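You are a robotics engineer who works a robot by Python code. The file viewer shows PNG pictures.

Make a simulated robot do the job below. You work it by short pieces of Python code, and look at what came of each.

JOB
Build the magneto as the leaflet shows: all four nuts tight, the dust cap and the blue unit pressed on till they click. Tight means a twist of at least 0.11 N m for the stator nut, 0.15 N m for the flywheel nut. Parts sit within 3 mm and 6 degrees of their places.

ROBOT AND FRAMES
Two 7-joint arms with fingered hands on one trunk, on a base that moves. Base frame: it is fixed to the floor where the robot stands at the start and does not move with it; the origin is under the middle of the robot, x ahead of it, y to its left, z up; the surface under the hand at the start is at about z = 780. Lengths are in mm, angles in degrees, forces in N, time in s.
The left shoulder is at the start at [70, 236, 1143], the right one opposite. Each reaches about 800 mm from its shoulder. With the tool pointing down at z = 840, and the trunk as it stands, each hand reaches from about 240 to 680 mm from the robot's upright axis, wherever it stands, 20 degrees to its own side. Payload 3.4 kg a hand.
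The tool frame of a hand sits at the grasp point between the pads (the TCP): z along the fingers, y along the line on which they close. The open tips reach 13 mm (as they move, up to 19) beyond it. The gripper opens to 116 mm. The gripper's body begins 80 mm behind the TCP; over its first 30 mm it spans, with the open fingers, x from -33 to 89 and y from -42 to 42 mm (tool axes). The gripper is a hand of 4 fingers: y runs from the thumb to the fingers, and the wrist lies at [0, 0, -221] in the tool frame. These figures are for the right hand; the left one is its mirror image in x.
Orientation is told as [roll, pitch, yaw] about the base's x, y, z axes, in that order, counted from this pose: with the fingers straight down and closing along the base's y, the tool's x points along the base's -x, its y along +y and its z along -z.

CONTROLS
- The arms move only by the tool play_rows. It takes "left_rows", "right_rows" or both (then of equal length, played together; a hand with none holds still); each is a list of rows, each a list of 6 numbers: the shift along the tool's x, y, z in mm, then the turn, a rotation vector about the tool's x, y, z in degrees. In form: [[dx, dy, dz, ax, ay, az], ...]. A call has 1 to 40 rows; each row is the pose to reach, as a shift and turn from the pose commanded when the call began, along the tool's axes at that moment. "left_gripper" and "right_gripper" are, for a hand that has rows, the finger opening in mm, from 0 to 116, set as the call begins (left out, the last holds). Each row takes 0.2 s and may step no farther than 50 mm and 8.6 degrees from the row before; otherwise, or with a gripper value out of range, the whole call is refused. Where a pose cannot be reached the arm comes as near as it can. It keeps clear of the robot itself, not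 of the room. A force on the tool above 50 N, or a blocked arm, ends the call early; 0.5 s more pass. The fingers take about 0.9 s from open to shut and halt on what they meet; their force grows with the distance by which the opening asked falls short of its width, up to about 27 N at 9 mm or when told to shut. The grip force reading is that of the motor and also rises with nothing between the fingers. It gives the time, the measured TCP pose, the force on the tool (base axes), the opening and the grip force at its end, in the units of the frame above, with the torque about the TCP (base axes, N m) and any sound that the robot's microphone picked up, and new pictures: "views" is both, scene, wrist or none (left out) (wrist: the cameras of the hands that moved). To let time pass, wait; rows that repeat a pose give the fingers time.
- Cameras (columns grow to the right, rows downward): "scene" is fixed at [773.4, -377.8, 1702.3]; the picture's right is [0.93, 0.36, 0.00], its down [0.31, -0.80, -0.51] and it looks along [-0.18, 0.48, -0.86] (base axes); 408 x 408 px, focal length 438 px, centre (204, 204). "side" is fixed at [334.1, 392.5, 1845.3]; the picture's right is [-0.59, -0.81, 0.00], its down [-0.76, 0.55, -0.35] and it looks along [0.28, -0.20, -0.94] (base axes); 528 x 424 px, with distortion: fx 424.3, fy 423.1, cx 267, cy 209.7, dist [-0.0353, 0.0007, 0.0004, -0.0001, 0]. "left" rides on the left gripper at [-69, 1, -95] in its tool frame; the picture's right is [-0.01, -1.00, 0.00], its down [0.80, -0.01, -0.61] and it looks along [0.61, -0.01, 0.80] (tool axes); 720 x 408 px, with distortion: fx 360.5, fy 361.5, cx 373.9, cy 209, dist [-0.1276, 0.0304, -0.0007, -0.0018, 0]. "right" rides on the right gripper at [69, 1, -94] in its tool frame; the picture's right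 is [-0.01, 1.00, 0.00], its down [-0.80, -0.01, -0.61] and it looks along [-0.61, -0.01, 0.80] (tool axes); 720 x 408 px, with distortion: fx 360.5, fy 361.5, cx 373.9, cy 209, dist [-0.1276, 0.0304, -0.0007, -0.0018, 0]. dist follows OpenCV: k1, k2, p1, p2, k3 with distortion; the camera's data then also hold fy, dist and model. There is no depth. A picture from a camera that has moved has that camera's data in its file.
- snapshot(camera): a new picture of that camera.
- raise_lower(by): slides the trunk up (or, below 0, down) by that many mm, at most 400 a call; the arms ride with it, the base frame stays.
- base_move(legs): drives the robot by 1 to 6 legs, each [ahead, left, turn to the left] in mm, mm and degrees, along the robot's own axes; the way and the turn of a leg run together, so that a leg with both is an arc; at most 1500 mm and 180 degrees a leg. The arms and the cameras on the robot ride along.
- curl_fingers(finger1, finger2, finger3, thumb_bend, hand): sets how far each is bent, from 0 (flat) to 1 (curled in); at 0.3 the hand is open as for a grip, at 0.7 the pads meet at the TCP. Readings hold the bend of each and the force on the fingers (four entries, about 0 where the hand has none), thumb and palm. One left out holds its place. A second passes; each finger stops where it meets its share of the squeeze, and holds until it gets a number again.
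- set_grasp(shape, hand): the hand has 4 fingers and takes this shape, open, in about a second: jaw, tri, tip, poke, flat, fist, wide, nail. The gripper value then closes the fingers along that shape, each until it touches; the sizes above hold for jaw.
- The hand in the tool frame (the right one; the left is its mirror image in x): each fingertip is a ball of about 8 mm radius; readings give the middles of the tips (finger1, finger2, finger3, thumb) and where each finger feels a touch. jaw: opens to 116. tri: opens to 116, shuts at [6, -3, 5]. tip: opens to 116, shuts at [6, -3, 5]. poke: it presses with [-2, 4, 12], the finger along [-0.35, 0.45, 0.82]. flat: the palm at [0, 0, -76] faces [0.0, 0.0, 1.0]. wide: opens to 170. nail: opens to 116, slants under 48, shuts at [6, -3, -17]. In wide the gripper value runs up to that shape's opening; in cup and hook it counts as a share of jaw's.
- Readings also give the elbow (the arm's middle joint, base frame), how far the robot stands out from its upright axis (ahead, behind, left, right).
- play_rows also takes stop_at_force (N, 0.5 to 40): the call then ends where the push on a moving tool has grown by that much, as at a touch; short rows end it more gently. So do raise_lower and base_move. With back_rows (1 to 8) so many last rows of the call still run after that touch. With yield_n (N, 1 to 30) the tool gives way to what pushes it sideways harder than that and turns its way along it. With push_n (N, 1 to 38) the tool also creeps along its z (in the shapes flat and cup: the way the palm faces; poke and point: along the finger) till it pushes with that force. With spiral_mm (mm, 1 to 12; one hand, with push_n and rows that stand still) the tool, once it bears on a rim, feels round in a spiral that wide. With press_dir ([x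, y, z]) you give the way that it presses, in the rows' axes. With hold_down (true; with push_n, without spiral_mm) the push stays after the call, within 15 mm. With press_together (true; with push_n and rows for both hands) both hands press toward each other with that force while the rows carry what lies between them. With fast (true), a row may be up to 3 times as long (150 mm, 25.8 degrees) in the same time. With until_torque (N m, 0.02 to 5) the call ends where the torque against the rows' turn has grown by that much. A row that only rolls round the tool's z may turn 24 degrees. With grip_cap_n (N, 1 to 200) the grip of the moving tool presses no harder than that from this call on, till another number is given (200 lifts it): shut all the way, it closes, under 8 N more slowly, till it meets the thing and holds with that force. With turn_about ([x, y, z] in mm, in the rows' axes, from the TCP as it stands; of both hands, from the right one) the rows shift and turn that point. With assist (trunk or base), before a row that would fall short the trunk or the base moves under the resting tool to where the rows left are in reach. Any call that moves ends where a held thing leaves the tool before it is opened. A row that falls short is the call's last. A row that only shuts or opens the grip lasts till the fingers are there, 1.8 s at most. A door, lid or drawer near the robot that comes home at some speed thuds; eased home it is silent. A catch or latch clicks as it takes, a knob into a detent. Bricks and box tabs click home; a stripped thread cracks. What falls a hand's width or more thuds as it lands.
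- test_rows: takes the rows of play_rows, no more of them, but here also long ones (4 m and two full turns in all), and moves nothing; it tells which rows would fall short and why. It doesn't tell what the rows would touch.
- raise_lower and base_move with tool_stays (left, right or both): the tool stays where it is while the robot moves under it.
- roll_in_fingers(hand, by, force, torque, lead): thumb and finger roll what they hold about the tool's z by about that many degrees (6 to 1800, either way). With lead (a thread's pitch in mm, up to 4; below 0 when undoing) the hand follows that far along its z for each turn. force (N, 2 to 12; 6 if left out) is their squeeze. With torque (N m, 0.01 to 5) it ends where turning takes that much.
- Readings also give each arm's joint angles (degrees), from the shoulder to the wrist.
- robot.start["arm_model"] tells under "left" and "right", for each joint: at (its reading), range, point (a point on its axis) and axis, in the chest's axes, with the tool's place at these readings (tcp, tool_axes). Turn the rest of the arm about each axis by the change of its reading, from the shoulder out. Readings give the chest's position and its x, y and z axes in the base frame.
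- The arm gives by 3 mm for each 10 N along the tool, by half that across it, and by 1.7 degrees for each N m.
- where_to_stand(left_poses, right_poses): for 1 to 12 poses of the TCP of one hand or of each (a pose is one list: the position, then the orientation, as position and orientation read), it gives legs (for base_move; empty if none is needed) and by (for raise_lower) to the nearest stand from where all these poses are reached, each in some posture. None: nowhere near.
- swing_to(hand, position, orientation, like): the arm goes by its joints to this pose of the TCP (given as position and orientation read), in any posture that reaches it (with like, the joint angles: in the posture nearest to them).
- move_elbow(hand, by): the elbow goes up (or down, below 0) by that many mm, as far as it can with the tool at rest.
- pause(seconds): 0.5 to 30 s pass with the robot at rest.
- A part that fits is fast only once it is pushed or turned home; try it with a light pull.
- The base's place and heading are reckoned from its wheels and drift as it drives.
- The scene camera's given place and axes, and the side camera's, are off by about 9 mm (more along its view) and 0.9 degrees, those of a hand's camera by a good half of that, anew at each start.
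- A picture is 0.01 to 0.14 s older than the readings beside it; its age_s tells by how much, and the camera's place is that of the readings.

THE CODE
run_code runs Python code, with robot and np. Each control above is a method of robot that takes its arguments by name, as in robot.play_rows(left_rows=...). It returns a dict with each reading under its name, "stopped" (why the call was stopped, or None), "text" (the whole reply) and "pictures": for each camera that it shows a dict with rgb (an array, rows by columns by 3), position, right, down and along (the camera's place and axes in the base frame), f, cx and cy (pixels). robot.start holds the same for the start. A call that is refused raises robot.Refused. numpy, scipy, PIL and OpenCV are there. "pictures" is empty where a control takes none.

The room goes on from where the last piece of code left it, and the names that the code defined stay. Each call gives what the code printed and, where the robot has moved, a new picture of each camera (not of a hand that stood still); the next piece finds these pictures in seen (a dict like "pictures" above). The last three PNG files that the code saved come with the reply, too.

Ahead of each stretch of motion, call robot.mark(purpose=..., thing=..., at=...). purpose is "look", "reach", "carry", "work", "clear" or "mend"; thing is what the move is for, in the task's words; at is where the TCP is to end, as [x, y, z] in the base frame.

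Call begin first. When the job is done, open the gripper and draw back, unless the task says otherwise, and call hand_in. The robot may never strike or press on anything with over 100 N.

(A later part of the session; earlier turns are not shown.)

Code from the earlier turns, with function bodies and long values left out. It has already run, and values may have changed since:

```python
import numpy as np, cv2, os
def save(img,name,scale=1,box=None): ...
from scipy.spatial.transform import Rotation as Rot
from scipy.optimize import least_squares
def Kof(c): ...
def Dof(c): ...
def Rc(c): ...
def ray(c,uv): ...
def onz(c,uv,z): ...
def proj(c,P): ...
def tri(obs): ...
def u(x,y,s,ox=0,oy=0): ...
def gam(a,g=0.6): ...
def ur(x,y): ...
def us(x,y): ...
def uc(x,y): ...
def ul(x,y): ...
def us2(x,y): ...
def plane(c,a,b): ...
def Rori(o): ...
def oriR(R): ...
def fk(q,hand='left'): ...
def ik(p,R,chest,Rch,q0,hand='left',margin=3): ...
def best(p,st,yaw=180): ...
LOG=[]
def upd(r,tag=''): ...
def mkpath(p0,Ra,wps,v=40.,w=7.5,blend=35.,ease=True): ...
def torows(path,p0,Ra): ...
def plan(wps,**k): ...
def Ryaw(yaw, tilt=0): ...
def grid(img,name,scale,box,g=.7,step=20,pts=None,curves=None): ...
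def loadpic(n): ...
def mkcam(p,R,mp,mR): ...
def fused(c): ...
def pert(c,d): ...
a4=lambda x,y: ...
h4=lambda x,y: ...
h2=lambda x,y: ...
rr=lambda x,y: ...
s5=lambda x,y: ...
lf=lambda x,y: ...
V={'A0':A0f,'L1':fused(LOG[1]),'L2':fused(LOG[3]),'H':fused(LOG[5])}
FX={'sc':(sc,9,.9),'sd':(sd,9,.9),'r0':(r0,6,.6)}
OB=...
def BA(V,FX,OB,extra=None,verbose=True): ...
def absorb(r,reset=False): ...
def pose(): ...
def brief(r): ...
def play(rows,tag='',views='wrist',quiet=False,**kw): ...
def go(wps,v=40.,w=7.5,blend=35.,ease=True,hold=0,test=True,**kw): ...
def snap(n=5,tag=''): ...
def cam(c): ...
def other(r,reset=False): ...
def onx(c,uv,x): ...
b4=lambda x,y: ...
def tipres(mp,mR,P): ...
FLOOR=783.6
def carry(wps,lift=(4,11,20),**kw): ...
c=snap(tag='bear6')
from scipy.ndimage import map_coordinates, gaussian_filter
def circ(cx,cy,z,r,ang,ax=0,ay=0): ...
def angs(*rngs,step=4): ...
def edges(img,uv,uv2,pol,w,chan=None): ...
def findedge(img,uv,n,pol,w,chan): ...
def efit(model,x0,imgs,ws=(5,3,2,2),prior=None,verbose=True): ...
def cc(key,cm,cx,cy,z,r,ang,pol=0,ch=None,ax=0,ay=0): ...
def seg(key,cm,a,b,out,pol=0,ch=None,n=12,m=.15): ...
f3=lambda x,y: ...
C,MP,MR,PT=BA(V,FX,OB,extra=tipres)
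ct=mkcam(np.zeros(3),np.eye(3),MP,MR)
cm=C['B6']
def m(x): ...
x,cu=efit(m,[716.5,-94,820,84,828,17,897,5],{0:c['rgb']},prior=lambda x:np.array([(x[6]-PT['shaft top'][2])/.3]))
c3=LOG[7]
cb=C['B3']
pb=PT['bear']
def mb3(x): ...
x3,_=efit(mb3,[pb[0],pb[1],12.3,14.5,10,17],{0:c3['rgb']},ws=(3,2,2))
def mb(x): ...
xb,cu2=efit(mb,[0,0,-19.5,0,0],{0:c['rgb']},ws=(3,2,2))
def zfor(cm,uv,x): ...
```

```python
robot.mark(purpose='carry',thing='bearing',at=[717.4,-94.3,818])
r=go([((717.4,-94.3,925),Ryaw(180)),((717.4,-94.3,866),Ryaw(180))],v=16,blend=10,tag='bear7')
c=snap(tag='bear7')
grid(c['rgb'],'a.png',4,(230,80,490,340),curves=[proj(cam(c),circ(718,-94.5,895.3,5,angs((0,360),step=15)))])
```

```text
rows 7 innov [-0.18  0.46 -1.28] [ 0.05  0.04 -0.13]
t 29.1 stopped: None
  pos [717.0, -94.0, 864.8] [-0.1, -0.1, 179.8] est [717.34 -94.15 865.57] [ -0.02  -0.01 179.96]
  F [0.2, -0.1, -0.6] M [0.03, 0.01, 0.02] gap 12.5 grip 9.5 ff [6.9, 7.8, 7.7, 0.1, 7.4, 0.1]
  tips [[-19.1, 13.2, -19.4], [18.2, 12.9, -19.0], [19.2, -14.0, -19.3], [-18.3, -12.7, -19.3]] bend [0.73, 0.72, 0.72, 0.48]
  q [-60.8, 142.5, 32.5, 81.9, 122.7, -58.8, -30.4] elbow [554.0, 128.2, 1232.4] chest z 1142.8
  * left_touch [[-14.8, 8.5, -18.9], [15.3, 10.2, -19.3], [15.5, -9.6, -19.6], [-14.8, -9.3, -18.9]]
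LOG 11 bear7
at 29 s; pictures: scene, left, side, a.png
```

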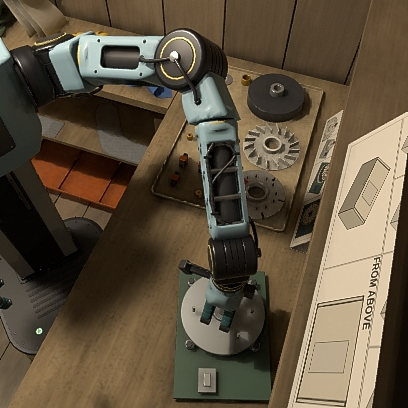

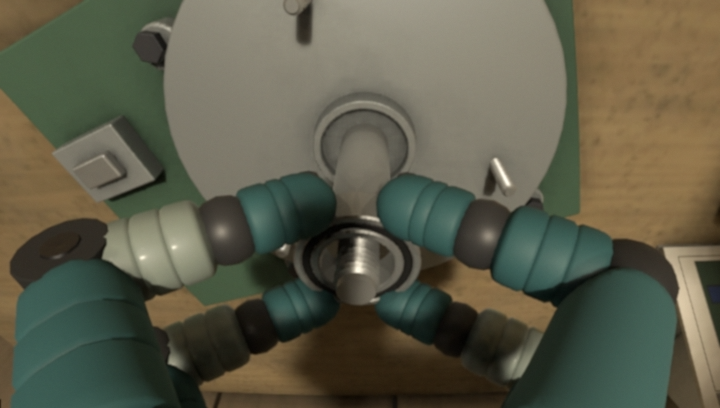

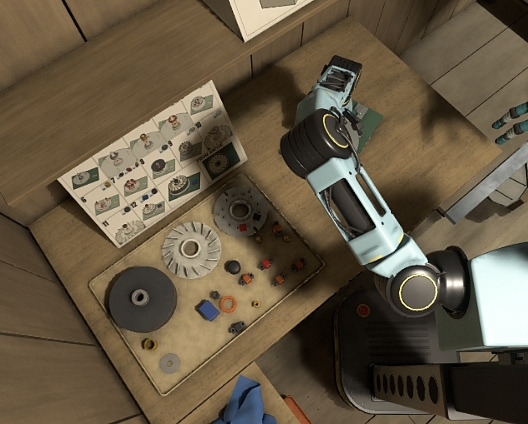

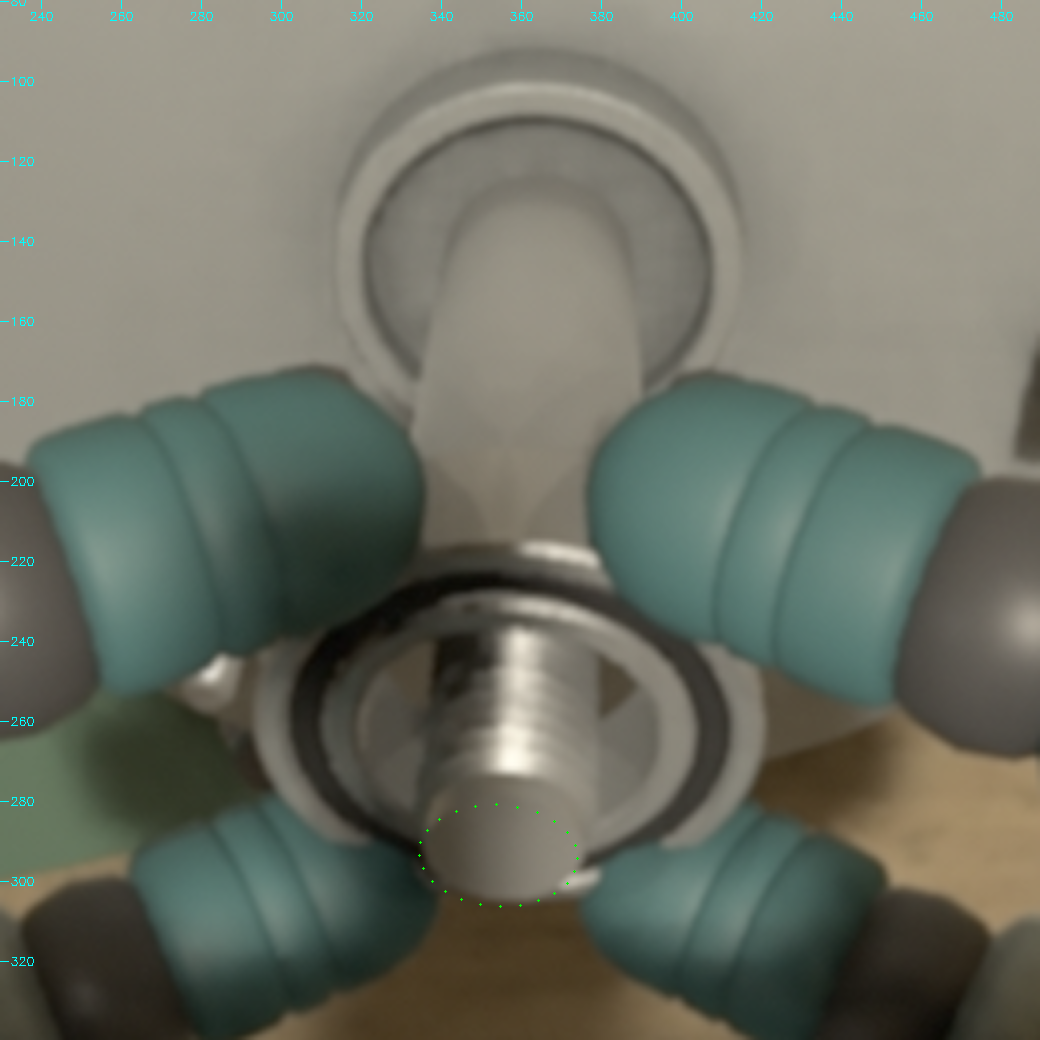

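```python
c6,c7=LOG[10],LOG[11]
def camd(c,d): return mkcam(c['pe']+d[:3],Rot.from_rotvec(np.radians(d[3:])).as_matrix()@c['Re'],MP,MR)
def m(x):
    cx,cy,zp,rp,zh,rh,zs,rs=x[:8]; a=camd(c6,x[8:14]); b=camd(c7,x[14:20])
    return [cc(0,a,cx,cy,zp,rp,angs((36,54),(76,112),(256,315)),0),
            cc(0,a,cx,cy,zh,rh,angs((60,300)),1),cc(0,a,cx,cy,zs,rs,angs((-100,100),step=10),0),
            cc(1,b,cx,cy,zp,rp,angs((78,112),(256,290)),0),cc(1,b,cx,cy,zh,rh,angs((70,290)),1),cc(1,b,cx,cy,zs,rs,angs((-100,-50),(-10,30),step=10),0)]
def pr(x): return np.r_[(x[8:11]+x[14:17])/1.,(x[8:11]-x[14:17])/.4,x[11:14]/.1,x[17:20]/.1]*.3
x,cu=efit(m,[718,-94.5,814,86,824,18,895,5]+[0]*12,{0:c6['rgb'],1:c7['rgb']},prior=pr)
grid(c7['rgb'],'a.png',2,(0,0,720,408),curves=cu[3:])
b=camd(c7,x[14:20])
print('boss foot',onx(b,u(532,47,4,230,80),x[0]-21.5),'boss outer',onz(b,u(337,260,4,230,80),x[4]),onz(b,u(742,270,4,230,80),x[4]),'shaft foot',onx(b,u(535,175,4,230,80),x[0]-10))
```

```text
fit [718.34 -94.44 811.5   86.9  821.07  18.36 895.26   4.82  -0.67   0.07  -0.01   0.23  -0.01  -0.01   0.67  -0.07   0.01   0.25  -0.02  -0.04] | rms [(30, 0.06), (61, 0.1), (18, 0.1), (18, 0.1), (56, 0.06), (11, 0.3)]
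boss foot [696.84 -95.11 811.33] boss outer [ 715.97 -115.01  821.07] [716.54 -73.32 821.07] shaft foot [708.34 -94.72 816.74]
at 29 s; pictures: a.png
```

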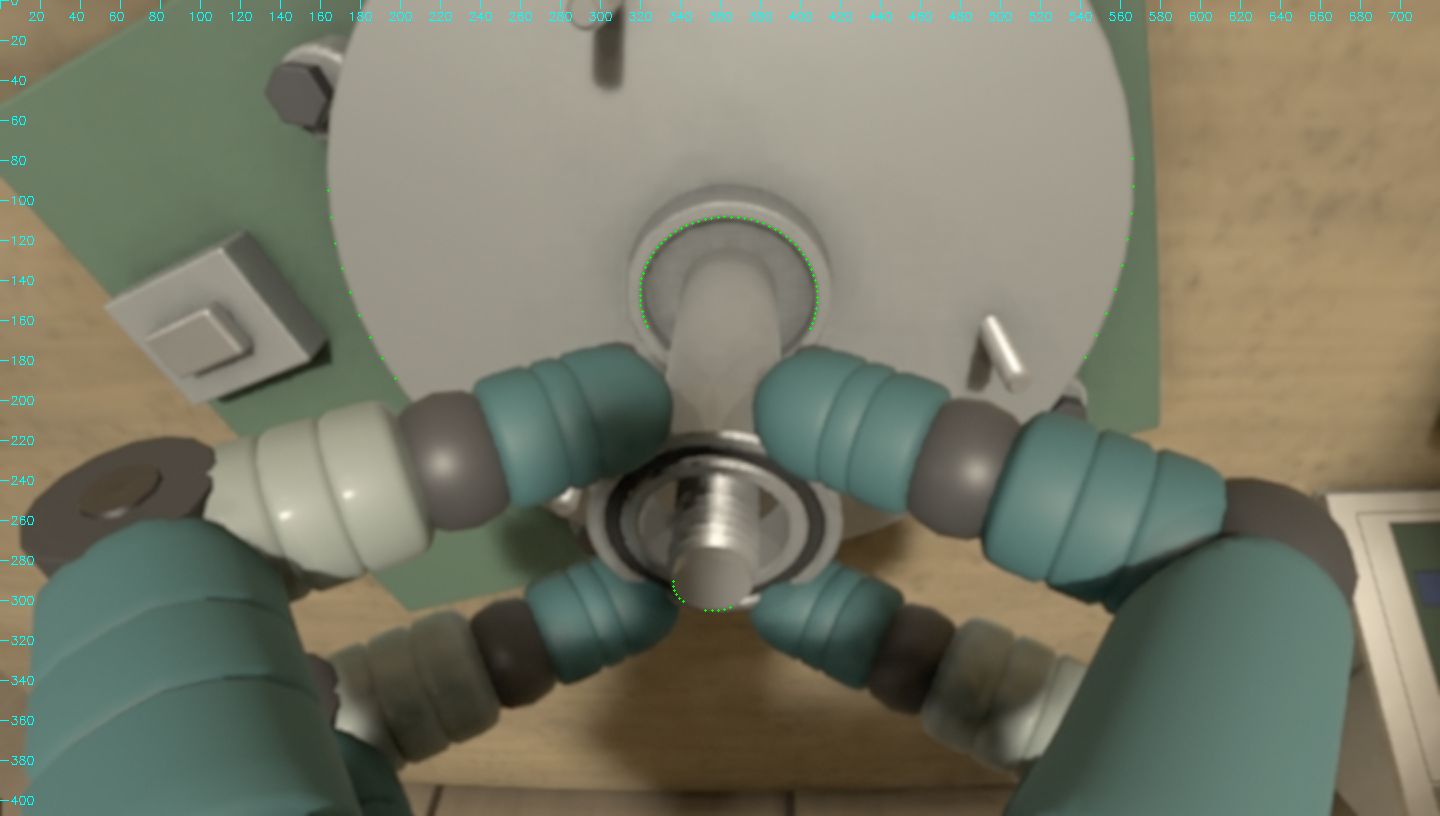

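```python
def down(d,dx=0,dy=0,steps=None,**kw):
    """straight down in the base frame; steps = list of step lengths (last repeats)"""
    p0,Ra=pose(); zs=[];z=0;i=0
    while z<d-1e-6:
        z=min(d,z+steps[min(i,len(steps)-1)]); zs.append(z); i+=1
    rows=torows([(p0+[dx,dy,-z],Ra) for z in zs],p0,Ra)+[]
    rows+=[rows[-1]]*kw.pop('hold',0)
    t=robot.test_rows(left_rows=rows)['text']
    if 'every row is in reach' not in t: print('TEST',t); raise RuntimeError
    return play(rows,**kw)
r=down(43.5,dx=-.3,steps=[2,2,2,2,3,4,5],stop_at_force=4,tag='bear8')
c=snap(tag='bear8')
grid(c['rgb'],'a.png',4,(230,120,490,380))
```

```text
rows 12 innov [-0.26 -0.22 -0.39] [ 0.05  0.02 -0.16]
t 32.1 stopped: None
  pos [716.7, -94.6, 821.4] [-0.1, -0.1, 179.8] est [716.97 -94.2  821.98] [ -0.03  -0.02 179.92]
  F [-2.0, 0.2, 0.3] M [-0.02, 0.01, -0.02] gap 12.5 grip 10.2 ff [7.4, 7.5, 8.3, 0.0, 7.2, 0.1]
  tips [[-19.1, 13.2, -19.4], [18.2, 12.9, -19.0], [19.2, -14.0, -19.3], [-18.3, -12.7, -19.3]] bend [0.73, 0.72, 0.72, 0.48]
  q [-66.7, 144.7, 31.1, 79.5, 123.3, -53.2, -30.9] elbow [561.7, 113.6, 1211.3] chest z 1145.5
  * left_touch [[-14.2, 8.6, -17.2], [14.7, 9.3, -17.4], [15.1, -10.0, -17.5], [-14.9, -8.4, -18.4]]
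LOG 12 bear8
at 32 s; pictures: scene, left, side, a.png
```

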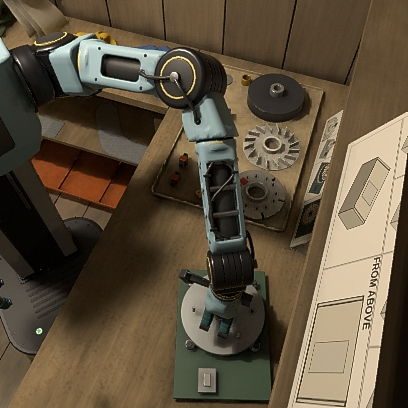

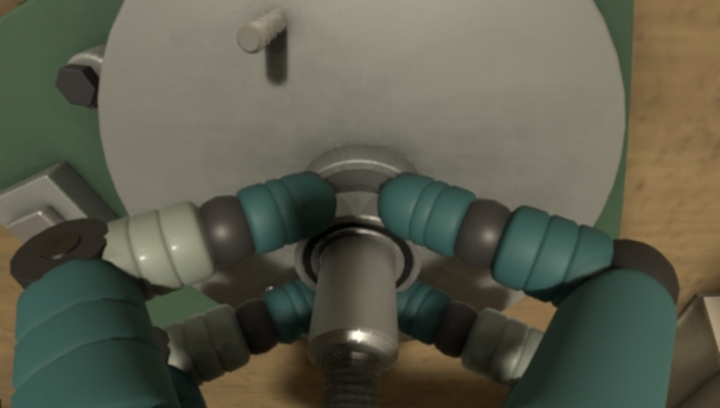

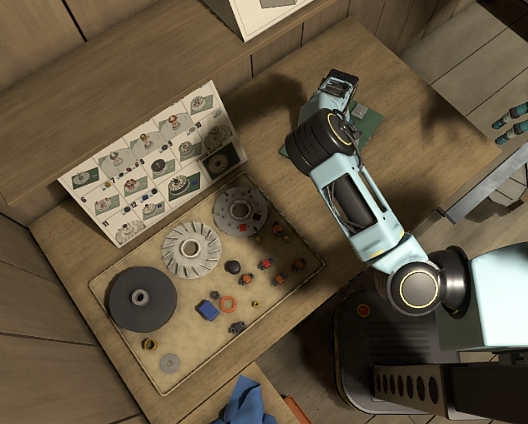

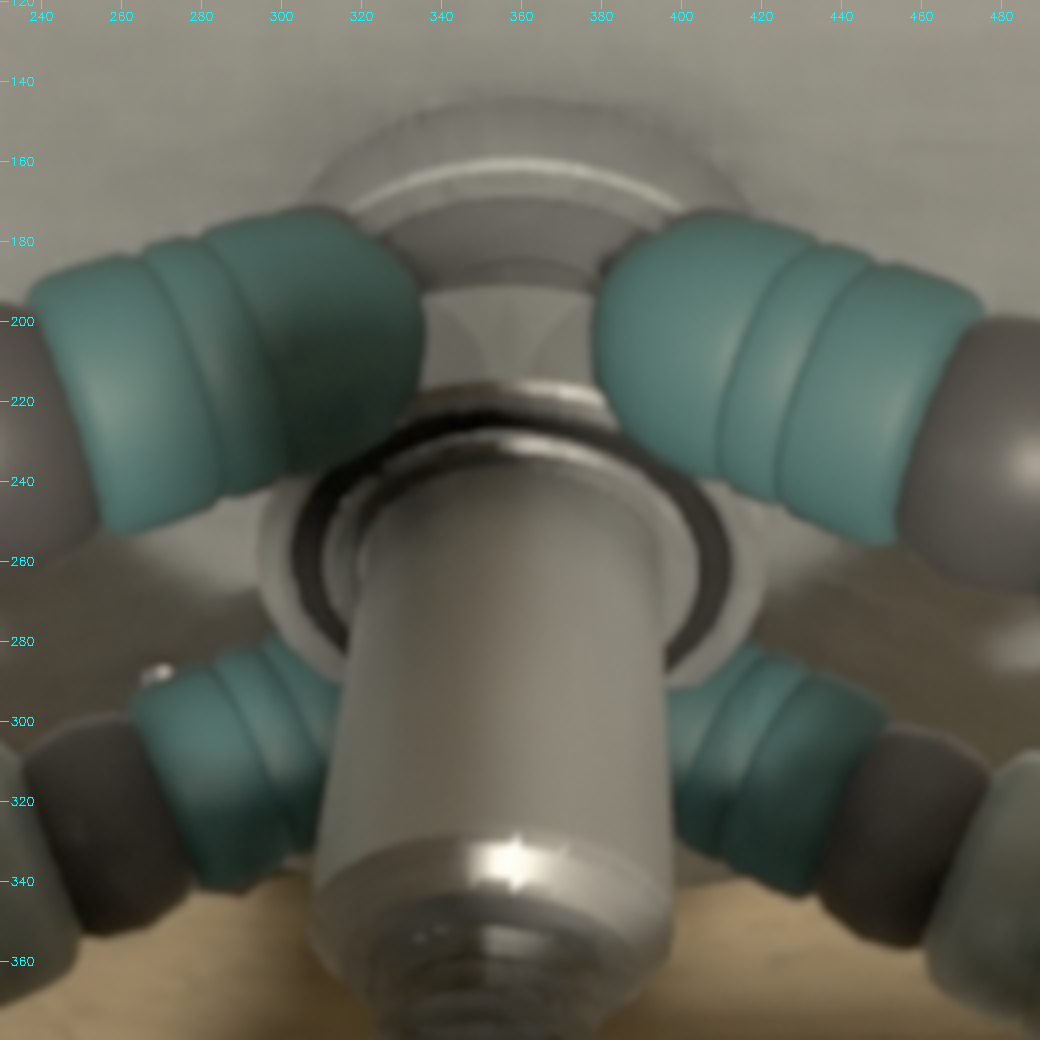

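```python
def release(gap,wps,wait=2,**kw):
    p0,Ra=pose(); k={a:kw.pop(a) for a in ('v','w','blend') if a in kw}
    rows=torows([(p0,Ra)]*wait+mkpath(p0,Ra,wps,**k),p0,Ra)
    t=robot.test_rows(left_rows=rows)['text']
    if 'every row is in reach' not in t: print('TEST',t); raise RuntimeError
    return play(rows,left_gripper=gap,**kw)
SH=np.array([718.0,-94.4])
robot.mark(purpose='clear',thing='bearing',at=[717,-94,905])
r=release(40,[((717,-94.2,905),Ryaw(180))],v=25,tag='bear9')
c=snap(tag='bear9')
grid(c['rgb'],'a.png',6,(280,50,450,220),curves=[proj(cam(c),circ(*SH,822,15.1,angs((0,360),step=15)))])
```

```text
rows 8 innov [-0.08  1.26  0.29] [-0.2  -0.15  0.29]
t 34.9 stopped: None
  pos [717.6, -93.4, 905.1] [0.2, 0.1, -179.7] est [716.98 -93.95 905.06] [   0.04    0.03 -179.94]
  F [-0.1, -0.5, 0.0] M [-0.01, 0.0, 0.0] gap 39.9 grip 0.1 ff [0.1, 0.0, 0.1, 0.1, 0.0, 0.0]
  tips [[-19.6, 26.0, -16.4], [19.3, 25.4, -16.1], [19.5, -26.4, -16.1], [-19.5, -27.1, -14.7]] bend [0.6, 0.6, 0.6, 0.48]
  q [-55.9, 141.0, 33.7, 83.5, 122.9, -63.5, -29.6] elbow [552.0, 137.9, 1247.1] chest z 1143.5
LOG 13 bear9
at 35 s; pictures: scene, left, side, a.png
```

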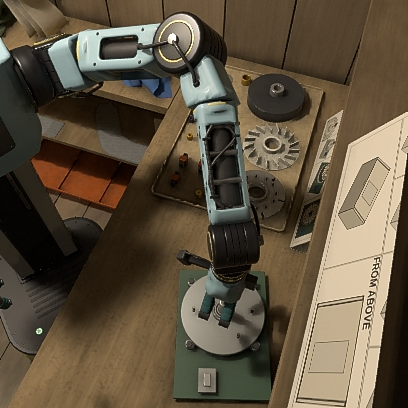

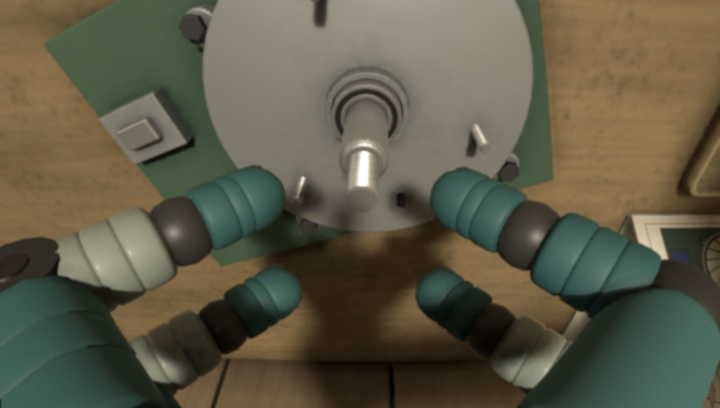

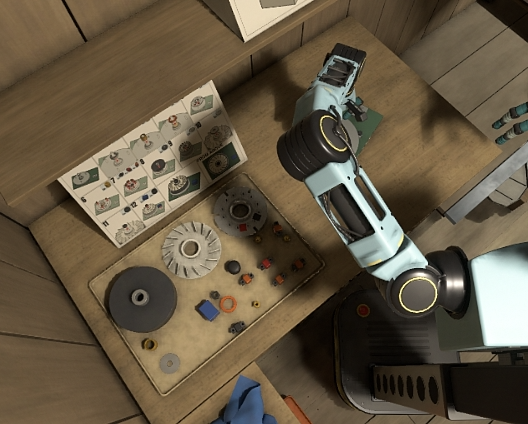

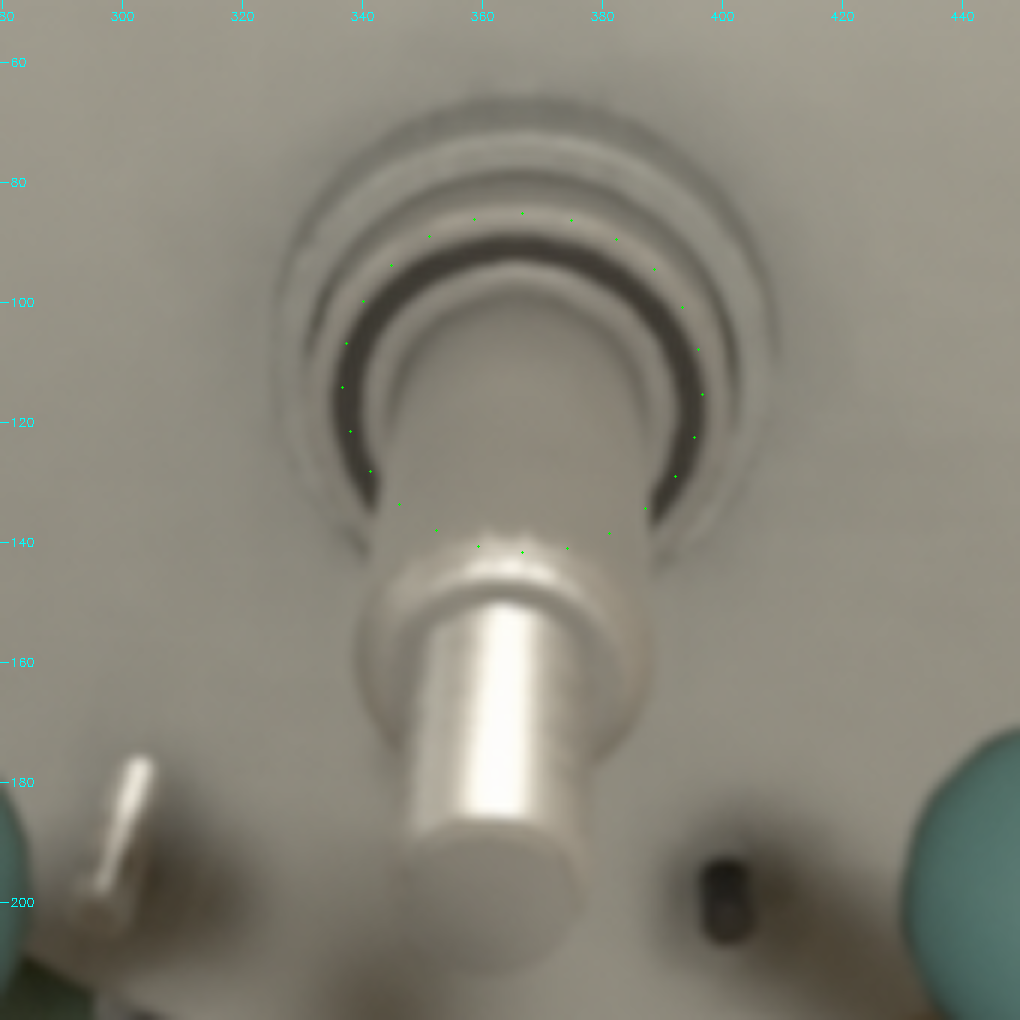

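```python
cH=C['H']
p,e=tri([(cH,u(1160,662,3,150,0)),(C['sd'],s5(405,922)),(C['sc'],uc(738,231))]); print(p,e)
def ms(x):
    cx,cy,h,r=x
    return [cc(0,cH,cx,cy,FLOOR,r,angs((150,250),step=8),0),cc(0,cH,cx,cy,h,10.3,angs((120,280),step=8),1)]
xs,cu=efit(ms,[p[0],p[1],p[2],13],{0:LOG[5]['rgb']},prior=lambda x:np.array([(x[2]-p[2])/3]))
grid(LOG[5]['rgb'],'a.png',8,(490,160,590,260),curves=cu)
yw=157; Rs=Ryaw(yw); tgt=np.array([xs[0],xs[1],0])-19*Rs[:,0]
print(tgt)
rows=plan([((660,60,925),Ryaw(175)),((tgt[0],tgt[1],860),Rs)],blend=60)
print(robot.test_rows(left_rows=rows)['text'])
```

```text
[537.94 587.   805.11] [0.16 0.54 0.49]
fit [537.19 587.29 805.87  12.24] | rms [(13, 0.06), (17, 0.14)]
[519.7  594.71   0.  ]
every row is in reach
left fingertips at the last pose, as now bent (base frame): [[490.0, 578.0, 875.0], [525.0, 563.0, 875.0], [546.0, 611.0, 875.0], [511.0, 627.0, 874.0]]
at 35 s; pictures: scene, side, a.png
```

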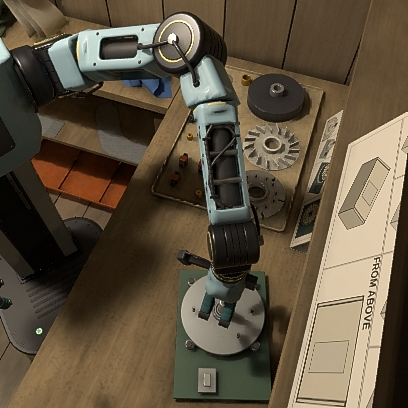

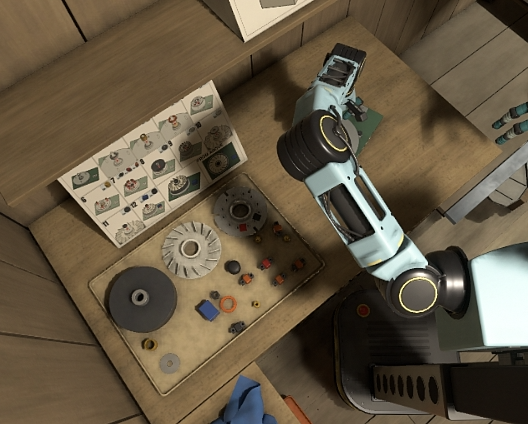

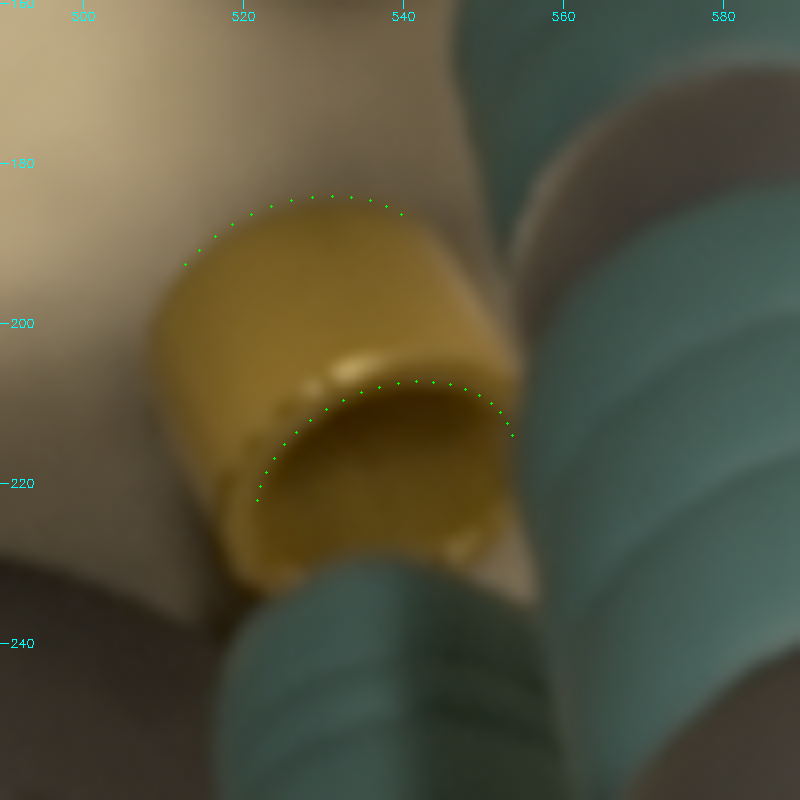

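```python
robot.mark(purpose='reach',thing='brass sleeve',at=[519.7,594.7,783])
r=go([((660,60,925),Ryaw(175)),((tgt[0],tgt[1],875),Rs),((tgt[0],tgt[1],822),Rs)],blend=50,left_gripper=38,tag='sl1')
c=snap(tag='sl1'); cm=cam(c)
def ms(x):
    cx,cy,h,r,ri=x
    return [cc(0,cm,cx,cy,FLOOR,r,angs((yw-70,yw+70),step=8),0),cc(0,cm,cx,cy,h,ri,angs((yw-80,yw+80),step=8),1),cc(0,cm,cx,cy,h,r,angs((yw+100,yw+260),step=8),0)]
xs,cu=efit(ms,[xs[0],xs[1],806,12.4,10.3],{0:c['rgb']})
grid(c['rgb'],'a.png',4,(230,100,490,340),curves=cu)
```

```text
rows 22 innov [-0.03  0.22 -1.77] [-0.09  0.08  0.11]
t 40.5 stopped: None
  pos [519.1, 595.1, 820.2] [0.1, 0.0, 157.1] est [519.69 594.8  821.29] [  0.05  -0.01 157.05]
  F [0.2, 0.0, -0.6] M [0.0, 0.02, -0.01] gap 37.8 grip 0.1 ff [0.1, 0.1, 0.0, 0.0, 0.1, 0.0]
  tips [[-19.6, 26.0, -16.4], [19.3, 25.4, -16.1], [19.5, -26.4, -16.1], [-19.0, -25.7, -15.7]] bend [0.6, 0.6, 0.6, 0.48]
  q [71.4, 126.4, -117.7, 61.3, 124.2, -60.5, -153.7] elbow [327.5, 401.1, 1179.8] chest z 1145.1
LOG 14 sl1
fit [538.21 587.59 807.23  11.52  11.36] | rms [(15, 0.25), (14, 0.66), (18, 0.54)]
at 41 s; pictures: scene, left, side, a.png
```

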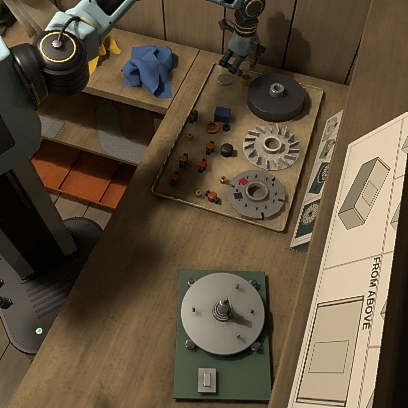

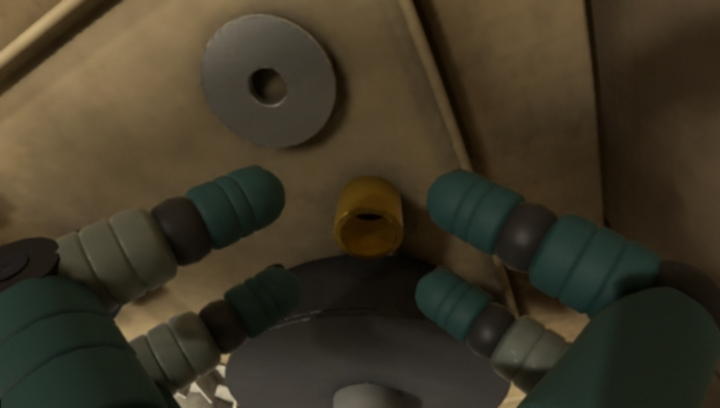

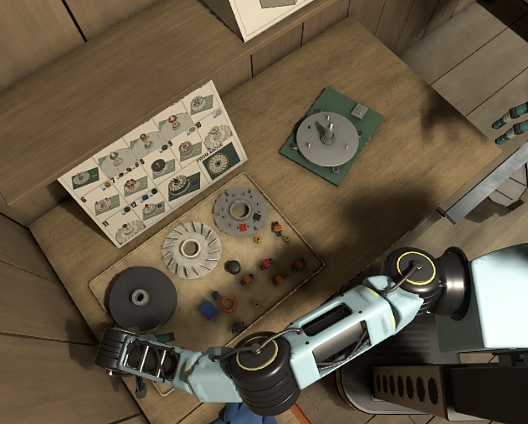

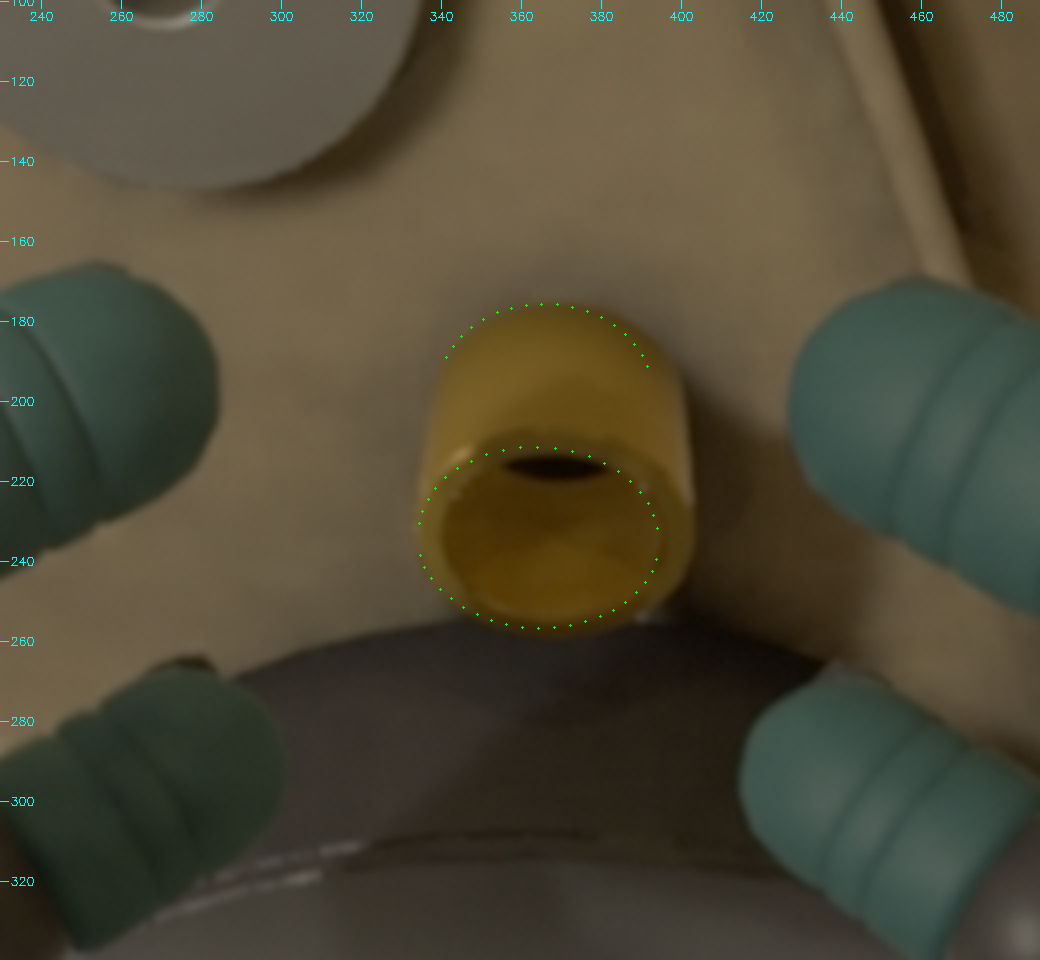

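```python
p=onz(cm,(368,233.5),807); print(p)
def ms(x):
    cx,cy,h,r,ri=x
    return [cc(0,cm,cx,cy,FLOOR,r,angs((yw-70,yw+70),step=8),0),cc(0,cm,cx,cy,h,ri,angs((yw-100,yw-30),(yw+30,yw+100),step=8),1),cc(0,cm,cx,cy,h,r,angs((yw+100,yw+260),step=8),0)]
xs,cu=efit(ms,[p[0],p[1],807,13,10.4],{0:c['rgb']},ws=(2,2,2))
grid(c['rgb'],'a.png',6,(300,150,440,290),curves=cu)
print(c['Re'].T@(np.array([xs[0],xs[1],xs[2]])-c['pe']))
```

```text
[538.26 589.17 807.  ]
fit [540.03 588.48 805.72  13.19  10.97] | rms [(17, 0.13), (15, 0.28), (17, 0.2)]
[21.2  -2.13 15.57]
at 41 s; pictures: a.png
```

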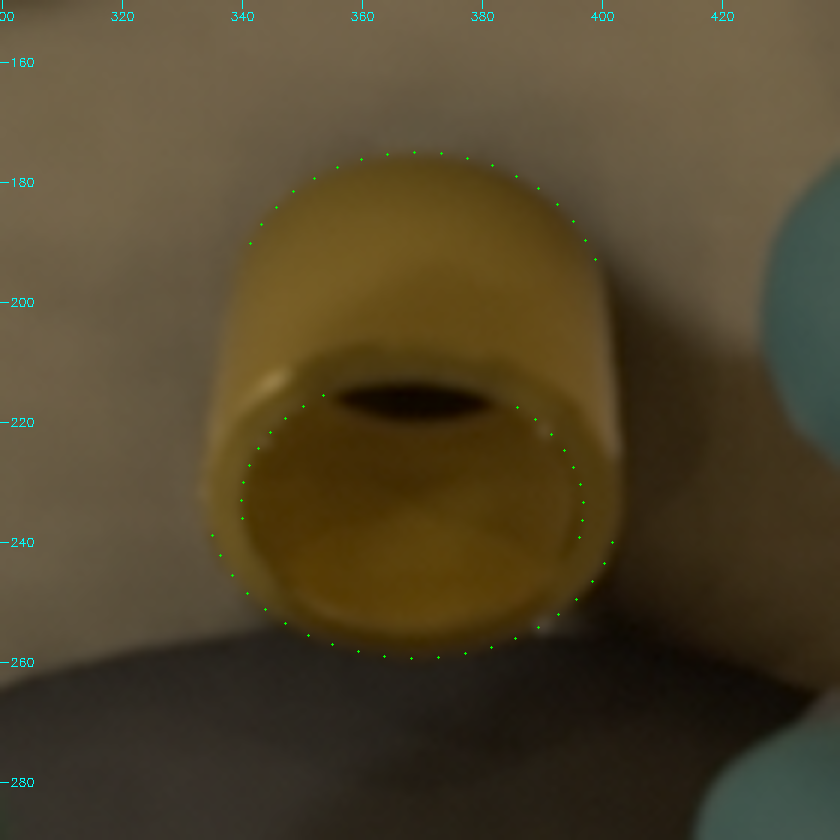

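```python
p0,Ra=pose(); q=p0+Ra@[1.8,-2.1,0]
r=go([((q[0],q[1],805),Rs),((q[0],q[1],782),Rs)],v=14,blend=8,tag='sl2',views='none')
def shut(cap,n=3,**kw): return play([[0,0,0,0,0,0]]*n,left_gripper=0,grip_cap_n=cap,**kw)
r=shut(10,n=1,tag='sl3')
c=snap(tag='sl3')
grid(c['rgb'],'a.png',4,(230,140,490,380))
```

```text
rows 5 innov [-0.56 -2.03  0.5 ] [ 0.  -0.   0.2]
t 41.9 stopped: None
  pos [521.6, 594.0, 782.5] [0.0, 0.0, 157.2] est [522.07 595.69 782.08] [  0.    -0.   157.03]
  F [0.7, -1.7, 5.6] M [0.21, 0.09, 0.02] gap 35.0 grip 0.0 ff [0.1, 0.0, 0.0, 0.0, 5.2, 0.0]
  tips [[-19.6, 26.0, -16.4], [19.3, 25.4, -16.1], [19.5, -26.4, -16.1], [-19.0, -24.2, -16.7]] bend [0.6, 0.6, 0.6, 0.48]
  q [79.4, 122.6, -126.6, 55.9, 124.5, -57.9, -155.1] elbow [339.9, 397.7, 1151.1] chest z 1146.3
  * left_touch [None, None, None, [-23.1, -27.1, -9.9]]
rows 1 innov [-1.74 -0.26 -1.32] [-0.21  0.15  0.17]
t 43.8 stopped: None
  pos [520.3, 594.9, 780.7] [0.2, 0.0, 157.2] est [521.63 595.63 781.75] [  0.06  -0.01 157.08]
  F [0.1, -1.1, -0.5] M [-0.01, 0.05, -0.02] gap 3.5 grip 10.2 ff [0.1, 5.3, 5.3, 0.0, 0.0, 0.1]
  tips [[-19.1, 7.9, -17.7], [18.9, 18.7, -18.0], [18.4, -20.3, -17.6], [-19.4, -4.5, -18.2]] bend [0.75, 0.68, 0.67, 0.57]
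  q [79.7, 122.6, -126.9, 55.9, 124.6, -57.8, -155.2] elbow [336.0, 398.5, 1149.6] chest z 1147.1
  * left_mean force [0.16, -0.17, 0.89]
  * left_touch [None, [17.3, 13.3, -18.0], [18.3, -15.3, -17.4], None]
  * right_mean force [0.11, -0.11, -0.14]
LOG 15 sl3
at 44 s; pictures: scene, left, side, a.png
```

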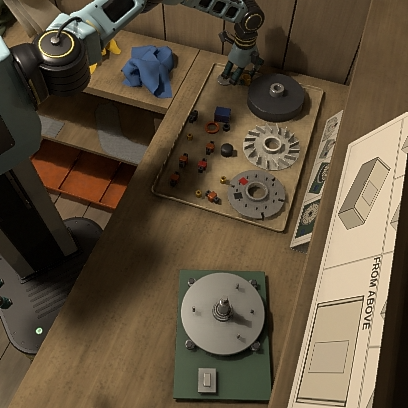

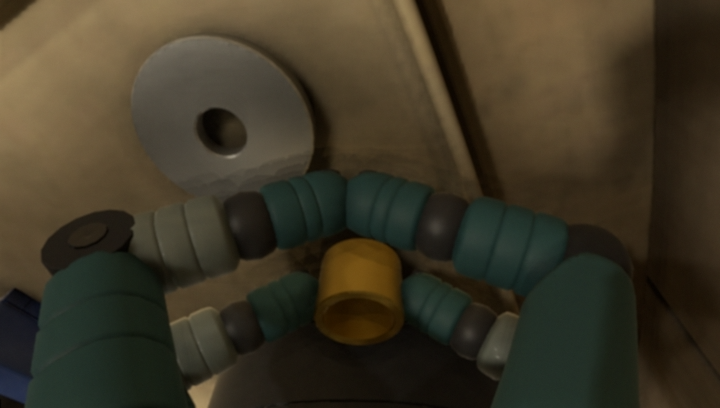

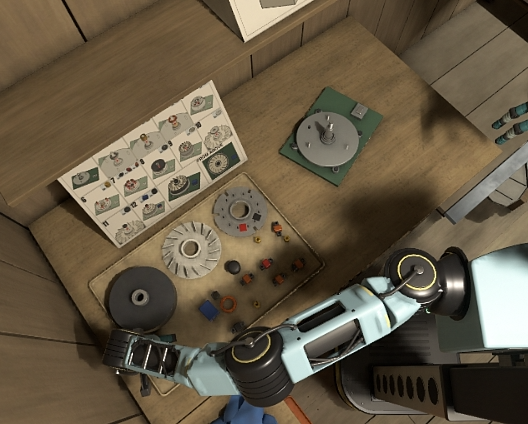

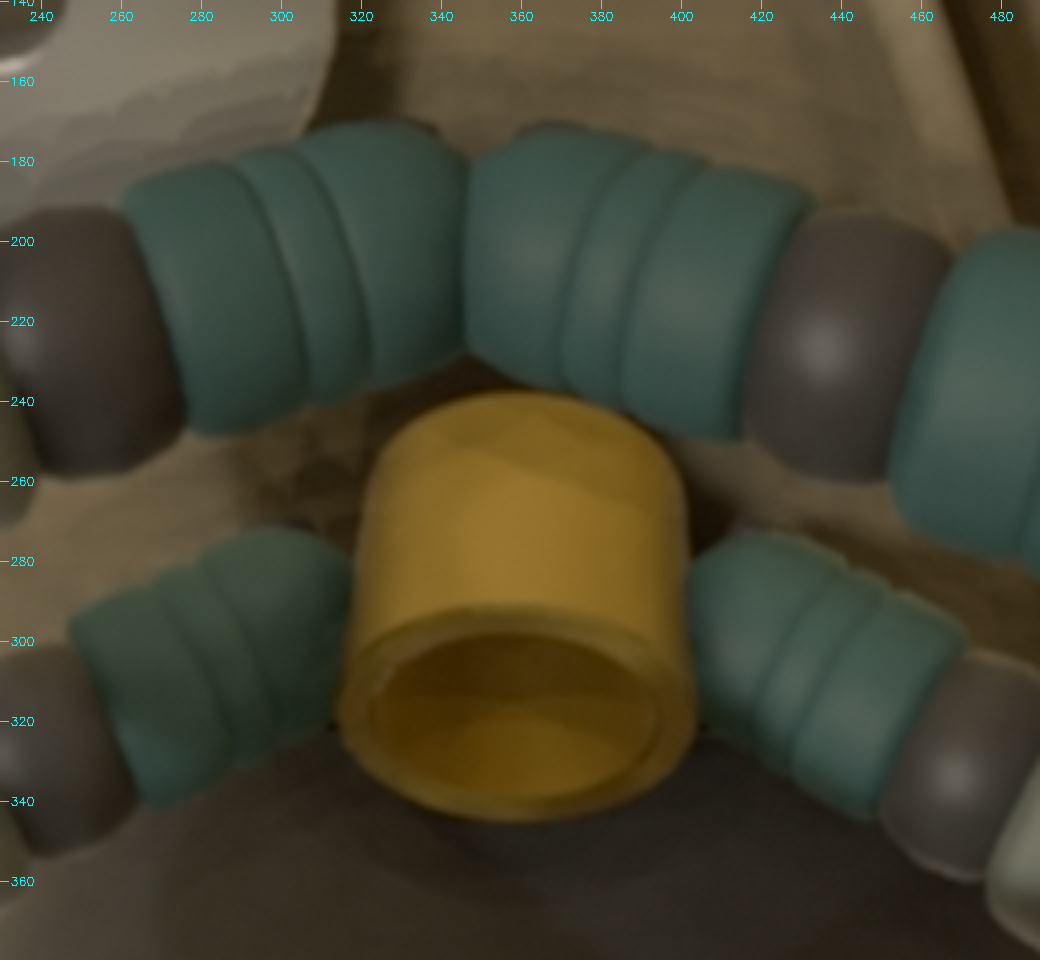

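```python
def ringfit(c,x0,r,ri,h,fixz=None,verbose=True):
    def m(x):
        cx,cy,z,ax,ay=x   # z: top, tool frame (z down)
        return [cc(0,ct,cx+ax*-h*0,cy,z,ri,angs((90,270),step=8),1,None,ax,ay),cc(0,ct,cx,cy,z,r,angs((-60,60),step=8),0,None,ax,ay),
                cc(0,ct,cx-ax*h,cy-ay*h,z+h,r,angs((115,245),step=8),0,None,ax,ay)]
    return efit(m,x0,{0:c['rgb']},ws=(4,3,2,2),prior=(lambda x:np.array([(x[2]-fixz)/.5])) if fixz is not None else None,verbose=verbose)
p=onz(ct,(359,318),-24); print(p)
xs,cu=ringfit(c,[p[0],p[1],-24,0,0],13.1,10.9,22)
grid(c['rgb'],'a.png',6,(290,220,430,360),curves=cu)
Rp=Ryaw(170); tg=np.r_[SH,0]-Rp@[xs[0],xs[1],0]
robot.mark(purpose='carry',thing='brass sleeve',at=[tg[0],tg[1],826])
p0,_=pose()
r=carry([((p0[0],p0[1],870),Rs),((620,150,920),Ryaw(165)),((tg[0],tg[1],925),Rp)],blend=50,tag='sl4')
c=snap(tag='sl4')
xs,cu=ringfit(c,xs,13.1,10.9,22)
grid(c['rgb'],'b.png',3,(190,20,530,380),curves=cu+[proj(cam(c),circ(*SH,826.7,15.1,angs((0,360),step=15)))])
```

```text
[ 18.95  -0.36 -24.  ]
fit [ 18.91  -0.25 -25.09   0.01  -0.01] | rms [(17, 0.21), (16, 0.08), (17, 0.17)]
rows 25 innov [-1.07  0.64 -0.56] [ 0.04 -0.17 -0.15]
t 50.3 stopped: None
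  pos [697.3, -90.9, 923.7] [-0.1, 0.1, 169.8] est [698.91 -91.11 924.78] [ -0.03   0.06 169.94]
  F [0.0, 0.0, -0.8] M [-0.01, 0.02, -0.02] gap 3.5 grip 9.9 ff [0.1, 6.8, 6.8, 0.1, 0.0, 0.1]
  tips [[-19.1, 7.3, -18.1], [19.2, 17.6, -17.7], [19.2, -19.4, -17.7], [-19.4, -4.5, -18.2]] bend [0.76, 0.69, 0.68, 0.57]
  q [-52.1, 138.4, 34.8, 89.3, 120.3, -65.6, -36.2] elbow [547.0, 152.4, 1261.4] chest z 1144.6
  * left_touch [None, [18.8, 11.8, -18.7], [18.9, -14.2, -17.8], None]
LOG 16 sl4
fit [ 19.81  -0.56 -24.91   0.02  -0.01] | rms [(22, 0.21), (13, 0.16), (15, 0.29)]
at 50 s; pictures: scene, left, side, a.png, b.png
```

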